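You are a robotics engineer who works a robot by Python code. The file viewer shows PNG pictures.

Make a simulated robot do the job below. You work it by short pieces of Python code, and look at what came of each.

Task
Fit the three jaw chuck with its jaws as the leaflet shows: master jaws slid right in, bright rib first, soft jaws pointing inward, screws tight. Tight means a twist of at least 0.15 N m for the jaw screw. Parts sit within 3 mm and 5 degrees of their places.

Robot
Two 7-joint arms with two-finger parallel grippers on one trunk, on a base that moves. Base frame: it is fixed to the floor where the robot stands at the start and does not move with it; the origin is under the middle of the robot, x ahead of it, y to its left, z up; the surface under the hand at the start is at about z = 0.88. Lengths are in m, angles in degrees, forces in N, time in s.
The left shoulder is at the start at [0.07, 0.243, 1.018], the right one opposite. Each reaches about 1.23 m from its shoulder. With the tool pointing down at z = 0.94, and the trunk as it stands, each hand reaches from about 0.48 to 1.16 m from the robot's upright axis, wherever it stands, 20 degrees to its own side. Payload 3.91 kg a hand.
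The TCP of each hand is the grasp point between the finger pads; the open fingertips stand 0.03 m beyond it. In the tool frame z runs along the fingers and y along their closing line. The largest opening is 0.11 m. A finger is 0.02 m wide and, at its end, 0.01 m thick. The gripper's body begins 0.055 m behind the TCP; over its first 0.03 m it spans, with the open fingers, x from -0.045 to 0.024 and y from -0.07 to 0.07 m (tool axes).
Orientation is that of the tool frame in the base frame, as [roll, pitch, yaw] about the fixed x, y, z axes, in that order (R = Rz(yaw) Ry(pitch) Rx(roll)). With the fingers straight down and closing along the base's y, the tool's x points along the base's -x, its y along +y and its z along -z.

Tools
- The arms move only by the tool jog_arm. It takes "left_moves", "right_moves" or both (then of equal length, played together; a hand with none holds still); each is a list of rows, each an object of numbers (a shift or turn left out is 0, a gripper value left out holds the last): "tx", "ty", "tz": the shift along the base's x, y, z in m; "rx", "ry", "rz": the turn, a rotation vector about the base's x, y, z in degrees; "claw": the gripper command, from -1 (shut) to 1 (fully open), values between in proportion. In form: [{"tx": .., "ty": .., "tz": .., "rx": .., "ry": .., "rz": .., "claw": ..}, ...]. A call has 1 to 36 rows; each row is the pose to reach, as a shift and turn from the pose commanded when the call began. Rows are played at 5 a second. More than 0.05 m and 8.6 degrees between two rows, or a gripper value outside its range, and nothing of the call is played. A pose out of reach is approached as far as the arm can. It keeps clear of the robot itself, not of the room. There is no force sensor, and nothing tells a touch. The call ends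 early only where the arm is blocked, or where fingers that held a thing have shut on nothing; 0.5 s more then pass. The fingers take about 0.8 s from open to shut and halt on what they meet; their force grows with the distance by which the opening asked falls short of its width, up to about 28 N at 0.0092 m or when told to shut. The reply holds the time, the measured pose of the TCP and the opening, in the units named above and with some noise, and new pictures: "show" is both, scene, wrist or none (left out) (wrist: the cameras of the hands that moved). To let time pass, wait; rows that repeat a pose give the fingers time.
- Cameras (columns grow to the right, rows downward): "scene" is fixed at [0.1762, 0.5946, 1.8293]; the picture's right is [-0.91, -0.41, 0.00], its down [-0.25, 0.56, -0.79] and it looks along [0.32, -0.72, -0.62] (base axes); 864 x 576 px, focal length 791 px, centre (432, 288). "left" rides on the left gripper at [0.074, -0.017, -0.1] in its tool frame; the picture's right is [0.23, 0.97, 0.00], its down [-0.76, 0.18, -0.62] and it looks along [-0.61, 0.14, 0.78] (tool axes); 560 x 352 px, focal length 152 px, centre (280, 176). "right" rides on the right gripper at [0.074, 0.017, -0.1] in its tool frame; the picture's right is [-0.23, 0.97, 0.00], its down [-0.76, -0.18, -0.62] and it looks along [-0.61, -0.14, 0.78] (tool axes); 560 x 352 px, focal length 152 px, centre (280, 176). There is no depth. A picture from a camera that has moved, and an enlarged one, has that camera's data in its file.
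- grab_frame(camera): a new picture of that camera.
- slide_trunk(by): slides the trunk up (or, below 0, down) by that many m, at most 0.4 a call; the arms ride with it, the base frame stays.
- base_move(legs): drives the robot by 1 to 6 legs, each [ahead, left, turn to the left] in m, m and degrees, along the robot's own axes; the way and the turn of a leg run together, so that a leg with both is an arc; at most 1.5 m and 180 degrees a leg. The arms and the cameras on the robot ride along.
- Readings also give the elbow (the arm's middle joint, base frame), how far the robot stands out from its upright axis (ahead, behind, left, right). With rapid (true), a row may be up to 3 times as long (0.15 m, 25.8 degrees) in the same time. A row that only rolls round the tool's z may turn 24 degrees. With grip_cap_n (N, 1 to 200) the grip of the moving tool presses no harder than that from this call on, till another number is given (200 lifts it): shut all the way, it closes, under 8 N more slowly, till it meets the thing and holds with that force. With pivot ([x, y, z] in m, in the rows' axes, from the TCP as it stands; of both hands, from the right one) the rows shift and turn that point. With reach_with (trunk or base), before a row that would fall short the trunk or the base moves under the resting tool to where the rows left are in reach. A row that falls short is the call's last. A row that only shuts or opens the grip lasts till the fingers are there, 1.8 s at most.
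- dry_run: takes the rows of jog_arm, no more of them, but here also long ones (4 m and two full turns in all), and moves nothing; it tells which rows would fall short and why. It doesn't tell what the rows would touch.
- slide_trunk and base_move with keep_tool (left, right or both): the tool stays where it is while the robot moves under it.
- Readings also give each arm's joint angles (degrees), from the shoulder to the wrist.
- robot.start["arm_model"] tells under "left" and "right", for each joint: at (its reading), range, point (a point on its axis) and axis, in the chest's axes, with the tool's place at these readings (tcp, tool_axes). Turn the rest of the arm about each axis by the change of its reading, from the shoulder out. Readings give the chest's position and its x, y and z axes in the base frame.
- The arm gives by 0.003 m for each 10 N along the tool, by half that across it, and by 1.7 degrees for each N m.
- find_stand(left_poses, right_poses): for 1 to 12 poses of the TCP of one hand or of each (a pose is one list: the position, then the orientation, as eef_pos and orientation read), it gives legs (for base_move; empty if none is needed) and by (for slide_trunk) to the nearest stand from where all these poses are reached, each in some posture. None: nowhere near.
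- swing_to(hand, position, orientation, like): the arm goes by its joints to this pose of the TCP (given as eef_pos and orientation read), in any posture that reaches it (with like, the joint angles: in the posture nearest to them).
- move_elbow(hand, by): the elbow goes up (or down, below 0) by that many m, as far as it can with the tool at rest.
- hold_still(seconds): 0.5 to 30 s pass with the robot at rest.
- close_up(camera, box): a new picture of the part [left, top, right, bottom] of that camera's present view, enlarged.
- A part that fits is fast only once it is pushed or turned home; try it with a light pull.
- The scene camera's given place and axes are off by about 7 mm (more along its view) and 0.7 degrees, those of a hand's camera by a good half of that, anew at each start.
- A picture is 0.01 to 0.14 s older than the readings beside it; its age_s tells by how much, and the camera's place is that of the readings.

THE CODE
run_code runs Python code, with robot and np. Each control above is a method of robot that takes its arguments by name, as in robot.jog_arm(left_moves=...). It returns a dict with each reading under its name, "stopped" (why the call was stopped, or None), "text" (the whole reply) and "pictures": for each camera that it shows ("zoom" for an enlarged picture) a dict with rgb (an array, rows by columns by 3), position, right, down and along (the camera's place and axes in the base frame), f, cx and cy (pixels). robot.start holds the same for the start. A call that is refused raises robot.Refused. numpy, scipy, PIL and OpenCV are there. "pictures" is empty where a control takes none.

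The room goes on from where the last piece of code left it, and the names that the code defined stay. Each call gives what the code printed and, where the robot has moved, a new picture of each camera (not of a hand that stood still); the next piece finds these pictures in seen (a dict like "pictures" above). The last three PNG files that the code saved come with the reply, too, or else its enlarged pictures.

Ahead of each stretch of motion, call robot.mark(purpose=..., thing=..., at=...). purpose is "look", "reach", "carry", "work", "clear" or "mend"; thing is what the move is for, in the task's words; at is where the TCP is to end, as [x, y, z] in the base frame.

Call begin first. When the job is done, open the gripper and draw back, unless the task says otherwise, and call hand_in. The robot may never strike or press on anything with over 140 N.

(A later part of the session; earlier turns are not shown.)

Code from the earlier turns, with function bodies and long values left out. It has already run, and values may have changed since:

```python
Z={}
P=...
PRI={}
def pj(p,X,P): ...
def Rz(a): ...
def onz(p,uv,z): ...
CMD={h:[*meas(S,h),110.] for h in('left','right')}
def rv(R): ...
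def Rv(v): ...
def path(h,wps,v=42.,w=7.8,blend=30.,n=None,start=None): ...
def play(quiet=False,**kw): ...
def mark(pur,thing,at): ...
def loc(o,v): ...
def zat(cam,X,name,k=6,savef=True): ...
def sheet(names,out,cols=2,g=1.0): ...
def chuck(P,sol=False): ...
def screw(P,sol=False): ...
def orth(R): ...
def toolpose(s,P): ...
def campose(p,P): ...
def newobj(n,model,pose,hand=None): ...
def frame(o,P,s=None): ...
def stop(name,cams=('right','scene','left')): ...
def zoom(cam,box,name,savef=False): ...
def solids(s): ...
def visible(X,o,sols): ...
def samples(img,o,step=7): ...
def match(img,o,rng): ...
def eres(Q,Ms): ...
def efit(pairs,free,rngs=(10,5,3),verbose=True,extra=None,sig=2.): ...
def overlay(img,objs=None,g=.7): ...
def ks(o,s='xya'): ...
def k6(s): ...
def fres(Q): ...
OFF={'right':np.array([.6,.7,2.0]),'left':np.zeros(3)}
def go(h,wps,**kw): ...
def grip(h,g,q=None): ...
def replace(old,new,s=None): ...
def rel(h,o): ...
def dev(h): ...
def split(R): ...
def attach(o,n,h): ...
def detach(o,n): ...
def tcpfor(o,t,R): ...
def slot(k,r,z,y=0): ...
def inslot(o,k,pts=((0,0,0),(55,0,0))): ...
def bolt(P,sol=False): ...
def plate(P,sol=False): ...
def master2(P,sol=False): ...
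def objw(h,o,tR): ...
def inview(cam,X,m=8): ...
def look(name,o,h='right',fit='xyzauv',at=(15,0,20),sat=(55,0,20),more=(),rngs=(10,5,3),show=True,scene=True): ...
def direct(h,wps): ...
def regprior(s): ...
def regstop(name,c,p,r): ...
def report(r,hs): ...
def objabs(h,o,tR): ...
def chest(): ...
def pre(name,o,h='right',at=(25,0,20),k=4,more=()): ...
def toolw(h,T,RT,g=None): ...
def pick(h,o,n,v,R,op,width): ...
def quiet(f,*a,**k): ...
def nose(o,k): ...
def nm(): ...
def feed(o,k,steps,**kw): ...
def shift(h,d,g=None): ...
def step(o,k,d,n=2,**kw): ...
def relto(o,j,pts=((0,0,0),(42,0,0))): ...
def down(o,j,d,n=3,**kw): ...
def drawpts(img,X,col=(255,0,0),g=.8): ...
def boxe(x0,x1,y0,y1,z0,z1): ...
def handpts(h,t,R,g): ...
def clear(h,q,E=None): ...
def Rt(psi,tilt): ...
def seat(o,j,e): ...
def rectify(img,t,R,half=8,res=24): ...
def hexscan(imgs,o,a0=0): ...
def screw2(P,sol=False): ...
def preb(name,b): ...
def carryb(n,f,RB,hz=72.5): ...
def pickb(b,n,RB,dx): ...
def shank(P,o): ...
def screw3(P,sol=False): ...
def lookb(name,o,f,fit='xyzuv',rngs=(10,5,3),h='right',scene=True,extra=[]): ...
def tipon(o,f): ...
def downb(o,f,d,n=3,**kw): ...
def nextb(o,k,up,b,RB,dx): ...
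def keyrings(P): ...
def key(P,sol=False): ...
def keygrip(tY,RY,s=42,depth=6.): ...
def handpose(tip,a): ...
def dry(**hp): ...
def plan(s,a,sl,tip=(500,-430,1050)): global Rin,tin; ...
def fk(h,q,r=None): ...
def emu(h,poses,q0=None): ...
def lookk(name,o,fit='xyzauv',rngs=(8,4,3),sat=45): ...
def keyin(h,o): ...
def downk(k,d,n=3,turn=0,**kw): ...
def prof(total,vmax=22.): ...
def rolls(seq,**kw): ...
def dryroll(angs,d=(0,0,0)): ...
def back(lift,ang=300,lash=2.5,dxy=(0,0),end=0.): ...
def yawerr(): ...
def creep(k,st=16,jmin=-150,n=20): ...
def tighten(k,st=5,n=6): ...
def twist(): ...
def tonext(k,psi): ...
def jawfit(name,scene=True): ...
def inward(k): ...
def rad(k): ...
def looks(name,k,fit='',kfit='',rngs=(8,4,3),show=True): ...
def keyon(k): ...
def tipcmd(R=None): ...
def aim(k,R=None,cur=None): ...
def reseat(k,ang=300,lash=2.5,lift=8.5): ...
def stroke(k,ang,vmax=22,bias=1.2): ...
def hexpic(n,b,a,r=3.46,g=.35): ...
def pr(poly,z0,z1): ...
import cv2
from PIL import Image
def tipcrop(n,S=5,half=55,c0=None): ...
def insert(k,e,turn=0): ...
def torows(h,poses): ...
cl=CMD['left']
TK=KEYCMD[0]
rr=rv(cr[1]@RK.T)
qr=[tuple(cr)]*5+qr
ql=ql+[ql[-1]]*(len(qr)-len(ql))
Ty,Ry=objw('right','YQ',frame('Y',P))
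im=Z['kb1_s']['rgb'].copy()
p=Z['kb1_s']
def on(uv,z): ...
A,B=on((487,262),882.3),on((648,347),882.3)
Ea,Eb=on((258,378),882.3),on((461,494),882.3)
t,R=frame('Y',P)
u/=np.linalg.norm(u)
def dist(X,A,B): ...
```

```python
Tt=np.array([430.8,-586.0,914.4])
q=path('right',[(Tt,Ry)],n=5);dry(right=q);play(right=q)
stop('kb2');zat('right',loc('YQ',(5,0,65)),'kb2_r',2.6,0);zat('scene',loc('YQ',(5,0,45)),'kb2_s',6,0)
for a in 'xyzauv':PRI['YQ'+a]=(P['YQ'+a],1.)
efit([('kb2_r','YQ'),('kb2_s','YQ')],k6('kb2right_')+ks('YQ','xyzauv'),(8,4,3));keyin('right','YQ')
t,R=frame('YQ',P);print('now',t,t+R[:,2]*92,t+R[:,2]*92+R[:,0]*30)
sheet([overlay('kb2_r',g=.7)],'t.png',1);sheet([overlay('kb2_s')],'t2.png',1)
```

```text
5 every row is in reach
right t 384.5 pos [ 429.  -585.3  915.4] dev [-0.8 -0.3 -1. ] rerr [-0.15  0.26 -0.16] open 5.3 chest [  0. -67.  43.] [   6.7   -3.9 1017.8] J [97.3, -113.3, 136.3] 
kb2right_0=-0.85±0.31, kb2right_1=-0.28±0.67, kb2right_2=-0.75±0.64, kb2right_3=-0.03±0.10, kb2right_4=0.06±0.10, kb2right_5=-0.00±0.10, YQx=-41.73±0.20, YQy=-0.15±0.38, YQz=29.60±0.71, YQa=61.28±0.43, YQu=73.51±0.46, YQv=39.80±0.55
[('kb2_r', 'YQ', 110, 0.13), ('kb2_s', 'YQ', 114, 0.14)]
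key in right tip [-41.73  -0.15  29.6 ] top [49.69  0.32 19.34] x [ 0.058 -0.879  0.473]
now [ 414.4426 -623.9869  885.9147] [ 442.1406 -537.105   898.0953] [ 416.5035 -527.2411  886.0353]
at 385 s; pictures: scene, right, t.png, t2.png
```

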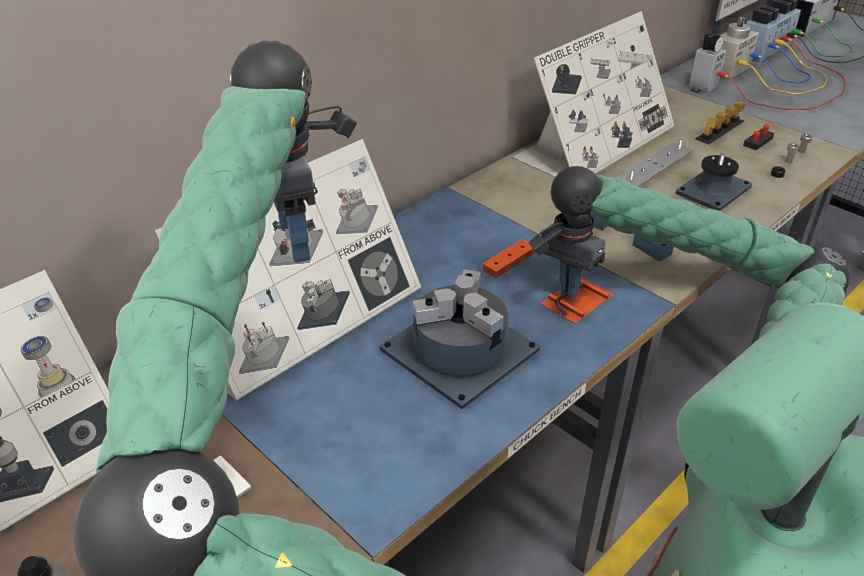

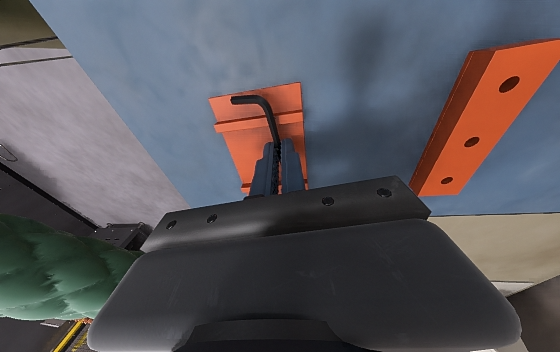

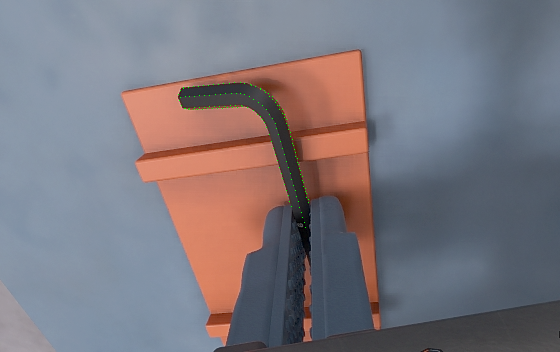

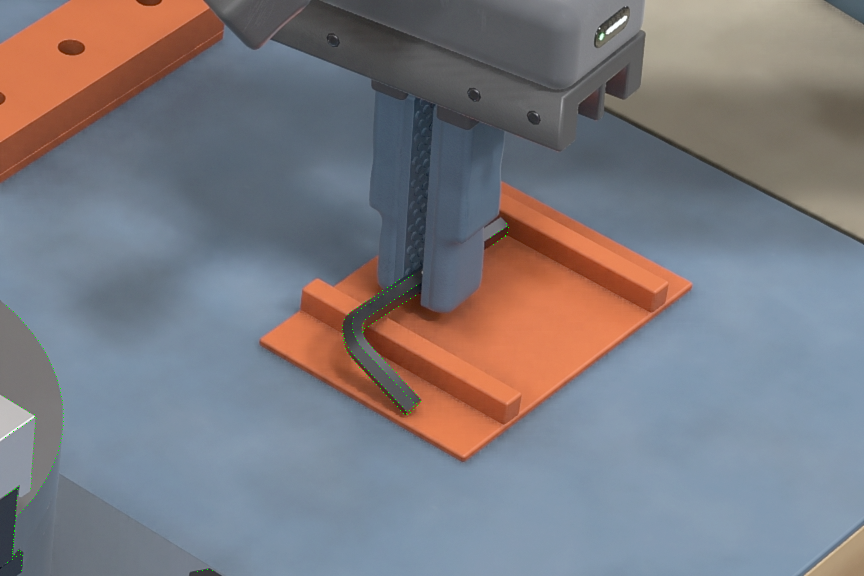

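```python
c=CMD['right'];detach('YQ','Yc')
q=[(c[0],c[1],24)]+path('right',[(c[0]+[3,9,50],Rv(.06*rr)@c[1],26),([470,-575,1150],Rv(.45*rr)@c[1],70)],start=[c[0],c[1],24],v=28)
dry(right=q);print(clear('right',q).min())
mark('clear','hex key',q[-1][0]+OFF['right'])
play(right=q)
jawfit('jf_c')
zat('scene',loc('Yc',(5,0,45)),'fin_k',6,0);zat('scene',loc('c',(0,0,0)),'fin_c',4,0)
Image.fromarray(np.vstack([Z['fin_k']['rgb'],Z['fin_c']['rgb']])).save('t.png')
Image.fromarray(np.vstack([robot.start['pictures']['scene']['rgb'],Z['curscene']['rgb']])).save('t3.png')
```

```text
13 every row is in reach
168.0
right t 387.7 pos [ 467.7 -573.9 1151.8] dev [-1.3  0.1 -0.2] rerr [-0.02  0.07  0.05] open 68.6 chest [  0. -70.  47.] [   6.9   -4.  1017.4] J [135.8, -105.5, 139.4] 
F1 in slot 1 [array([80.27, -0.6 ,  6.96]), array([25.28,  0.49,  6.83])] rot [-0.07 -0.13 -1.14]
J1 in slot 1 [array([ 80.01,  -0.17, -22.07]), array([ 25.02,   0.69, -22.07])] rot [ 0.   0.  -0.9]
F2 in slot 2 [array([79.79, -0.16,  6.82]), array([24.79,  0.44,  6.82])] rot [ 0.    0.   -0.63]
J2 in slot 2 [array([ 79.77,  -1.17, -22.11]), array([ 24.78,  -0.26, -22.11])] rot [ 0.    0.   -0.94]
F3 in slot 0 [array([79.7 ,  0.38,  6.76]), array([24.7,  0.6,  6.8])] rot [ 0.06  0.04 -0.23]
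J3 in slot 0 [array([ 79.68,  -0.31, -22.06]), array([ 24.7 ,   1.41, -22.06])] rot [ 0.    0.   -1.79]
at 388 s; pictures: scene, right, t2.png, t.png, t3.png
```

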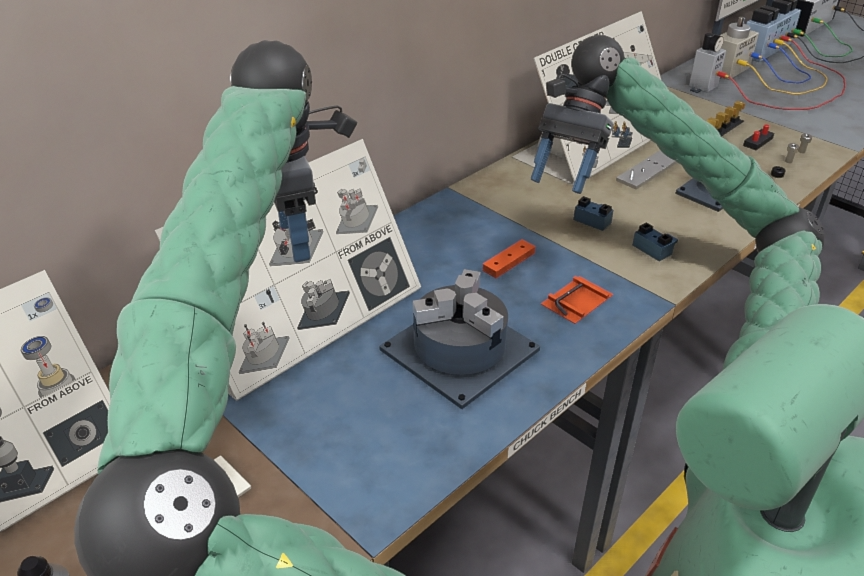

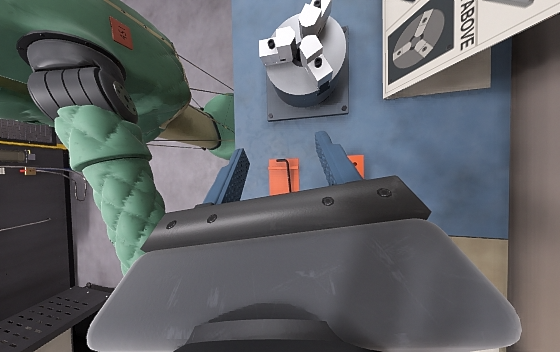

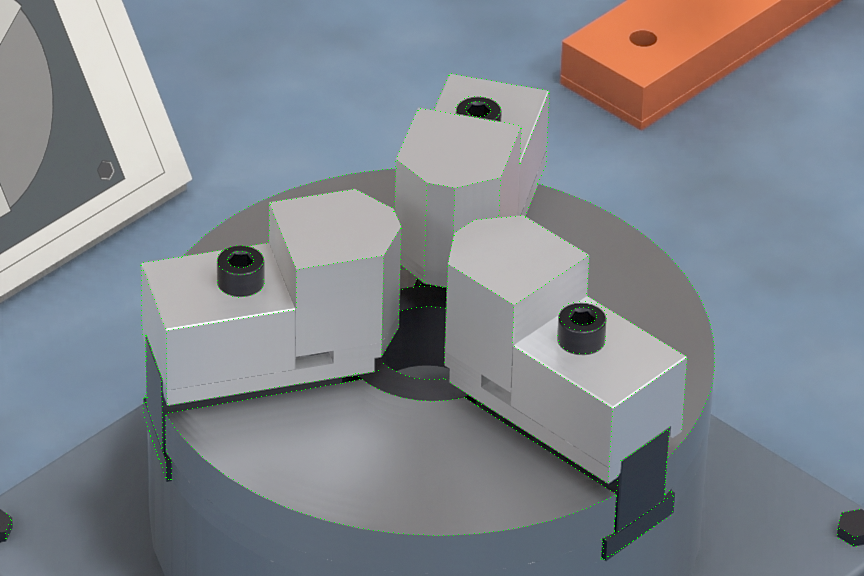

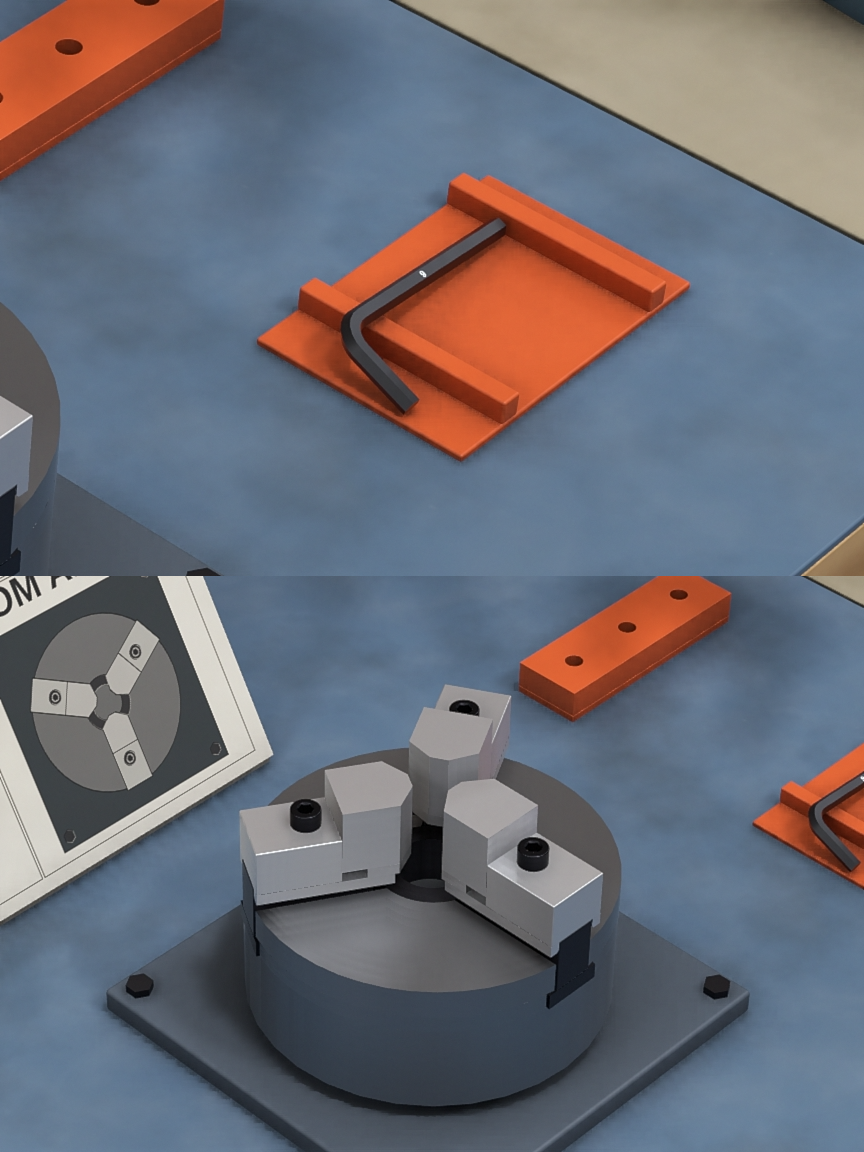

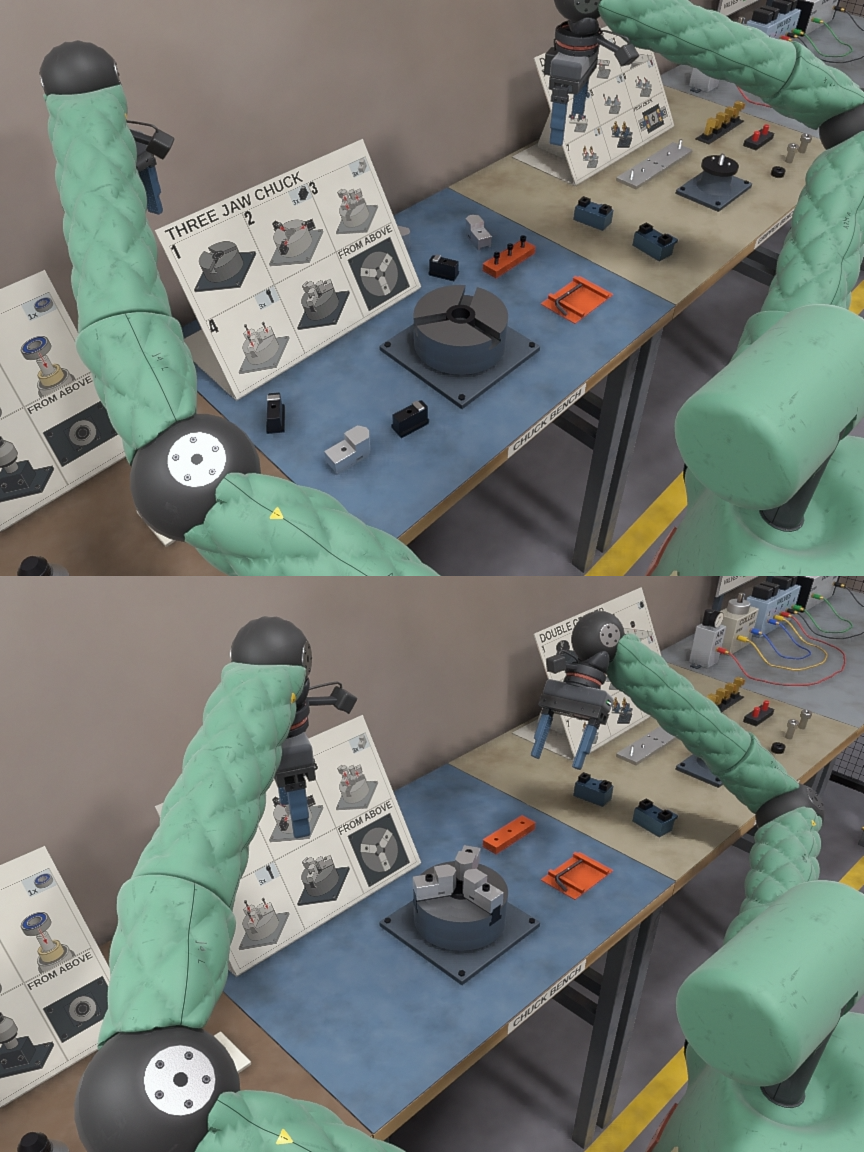

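Request:
hand_in()

```text
Handed in.
```

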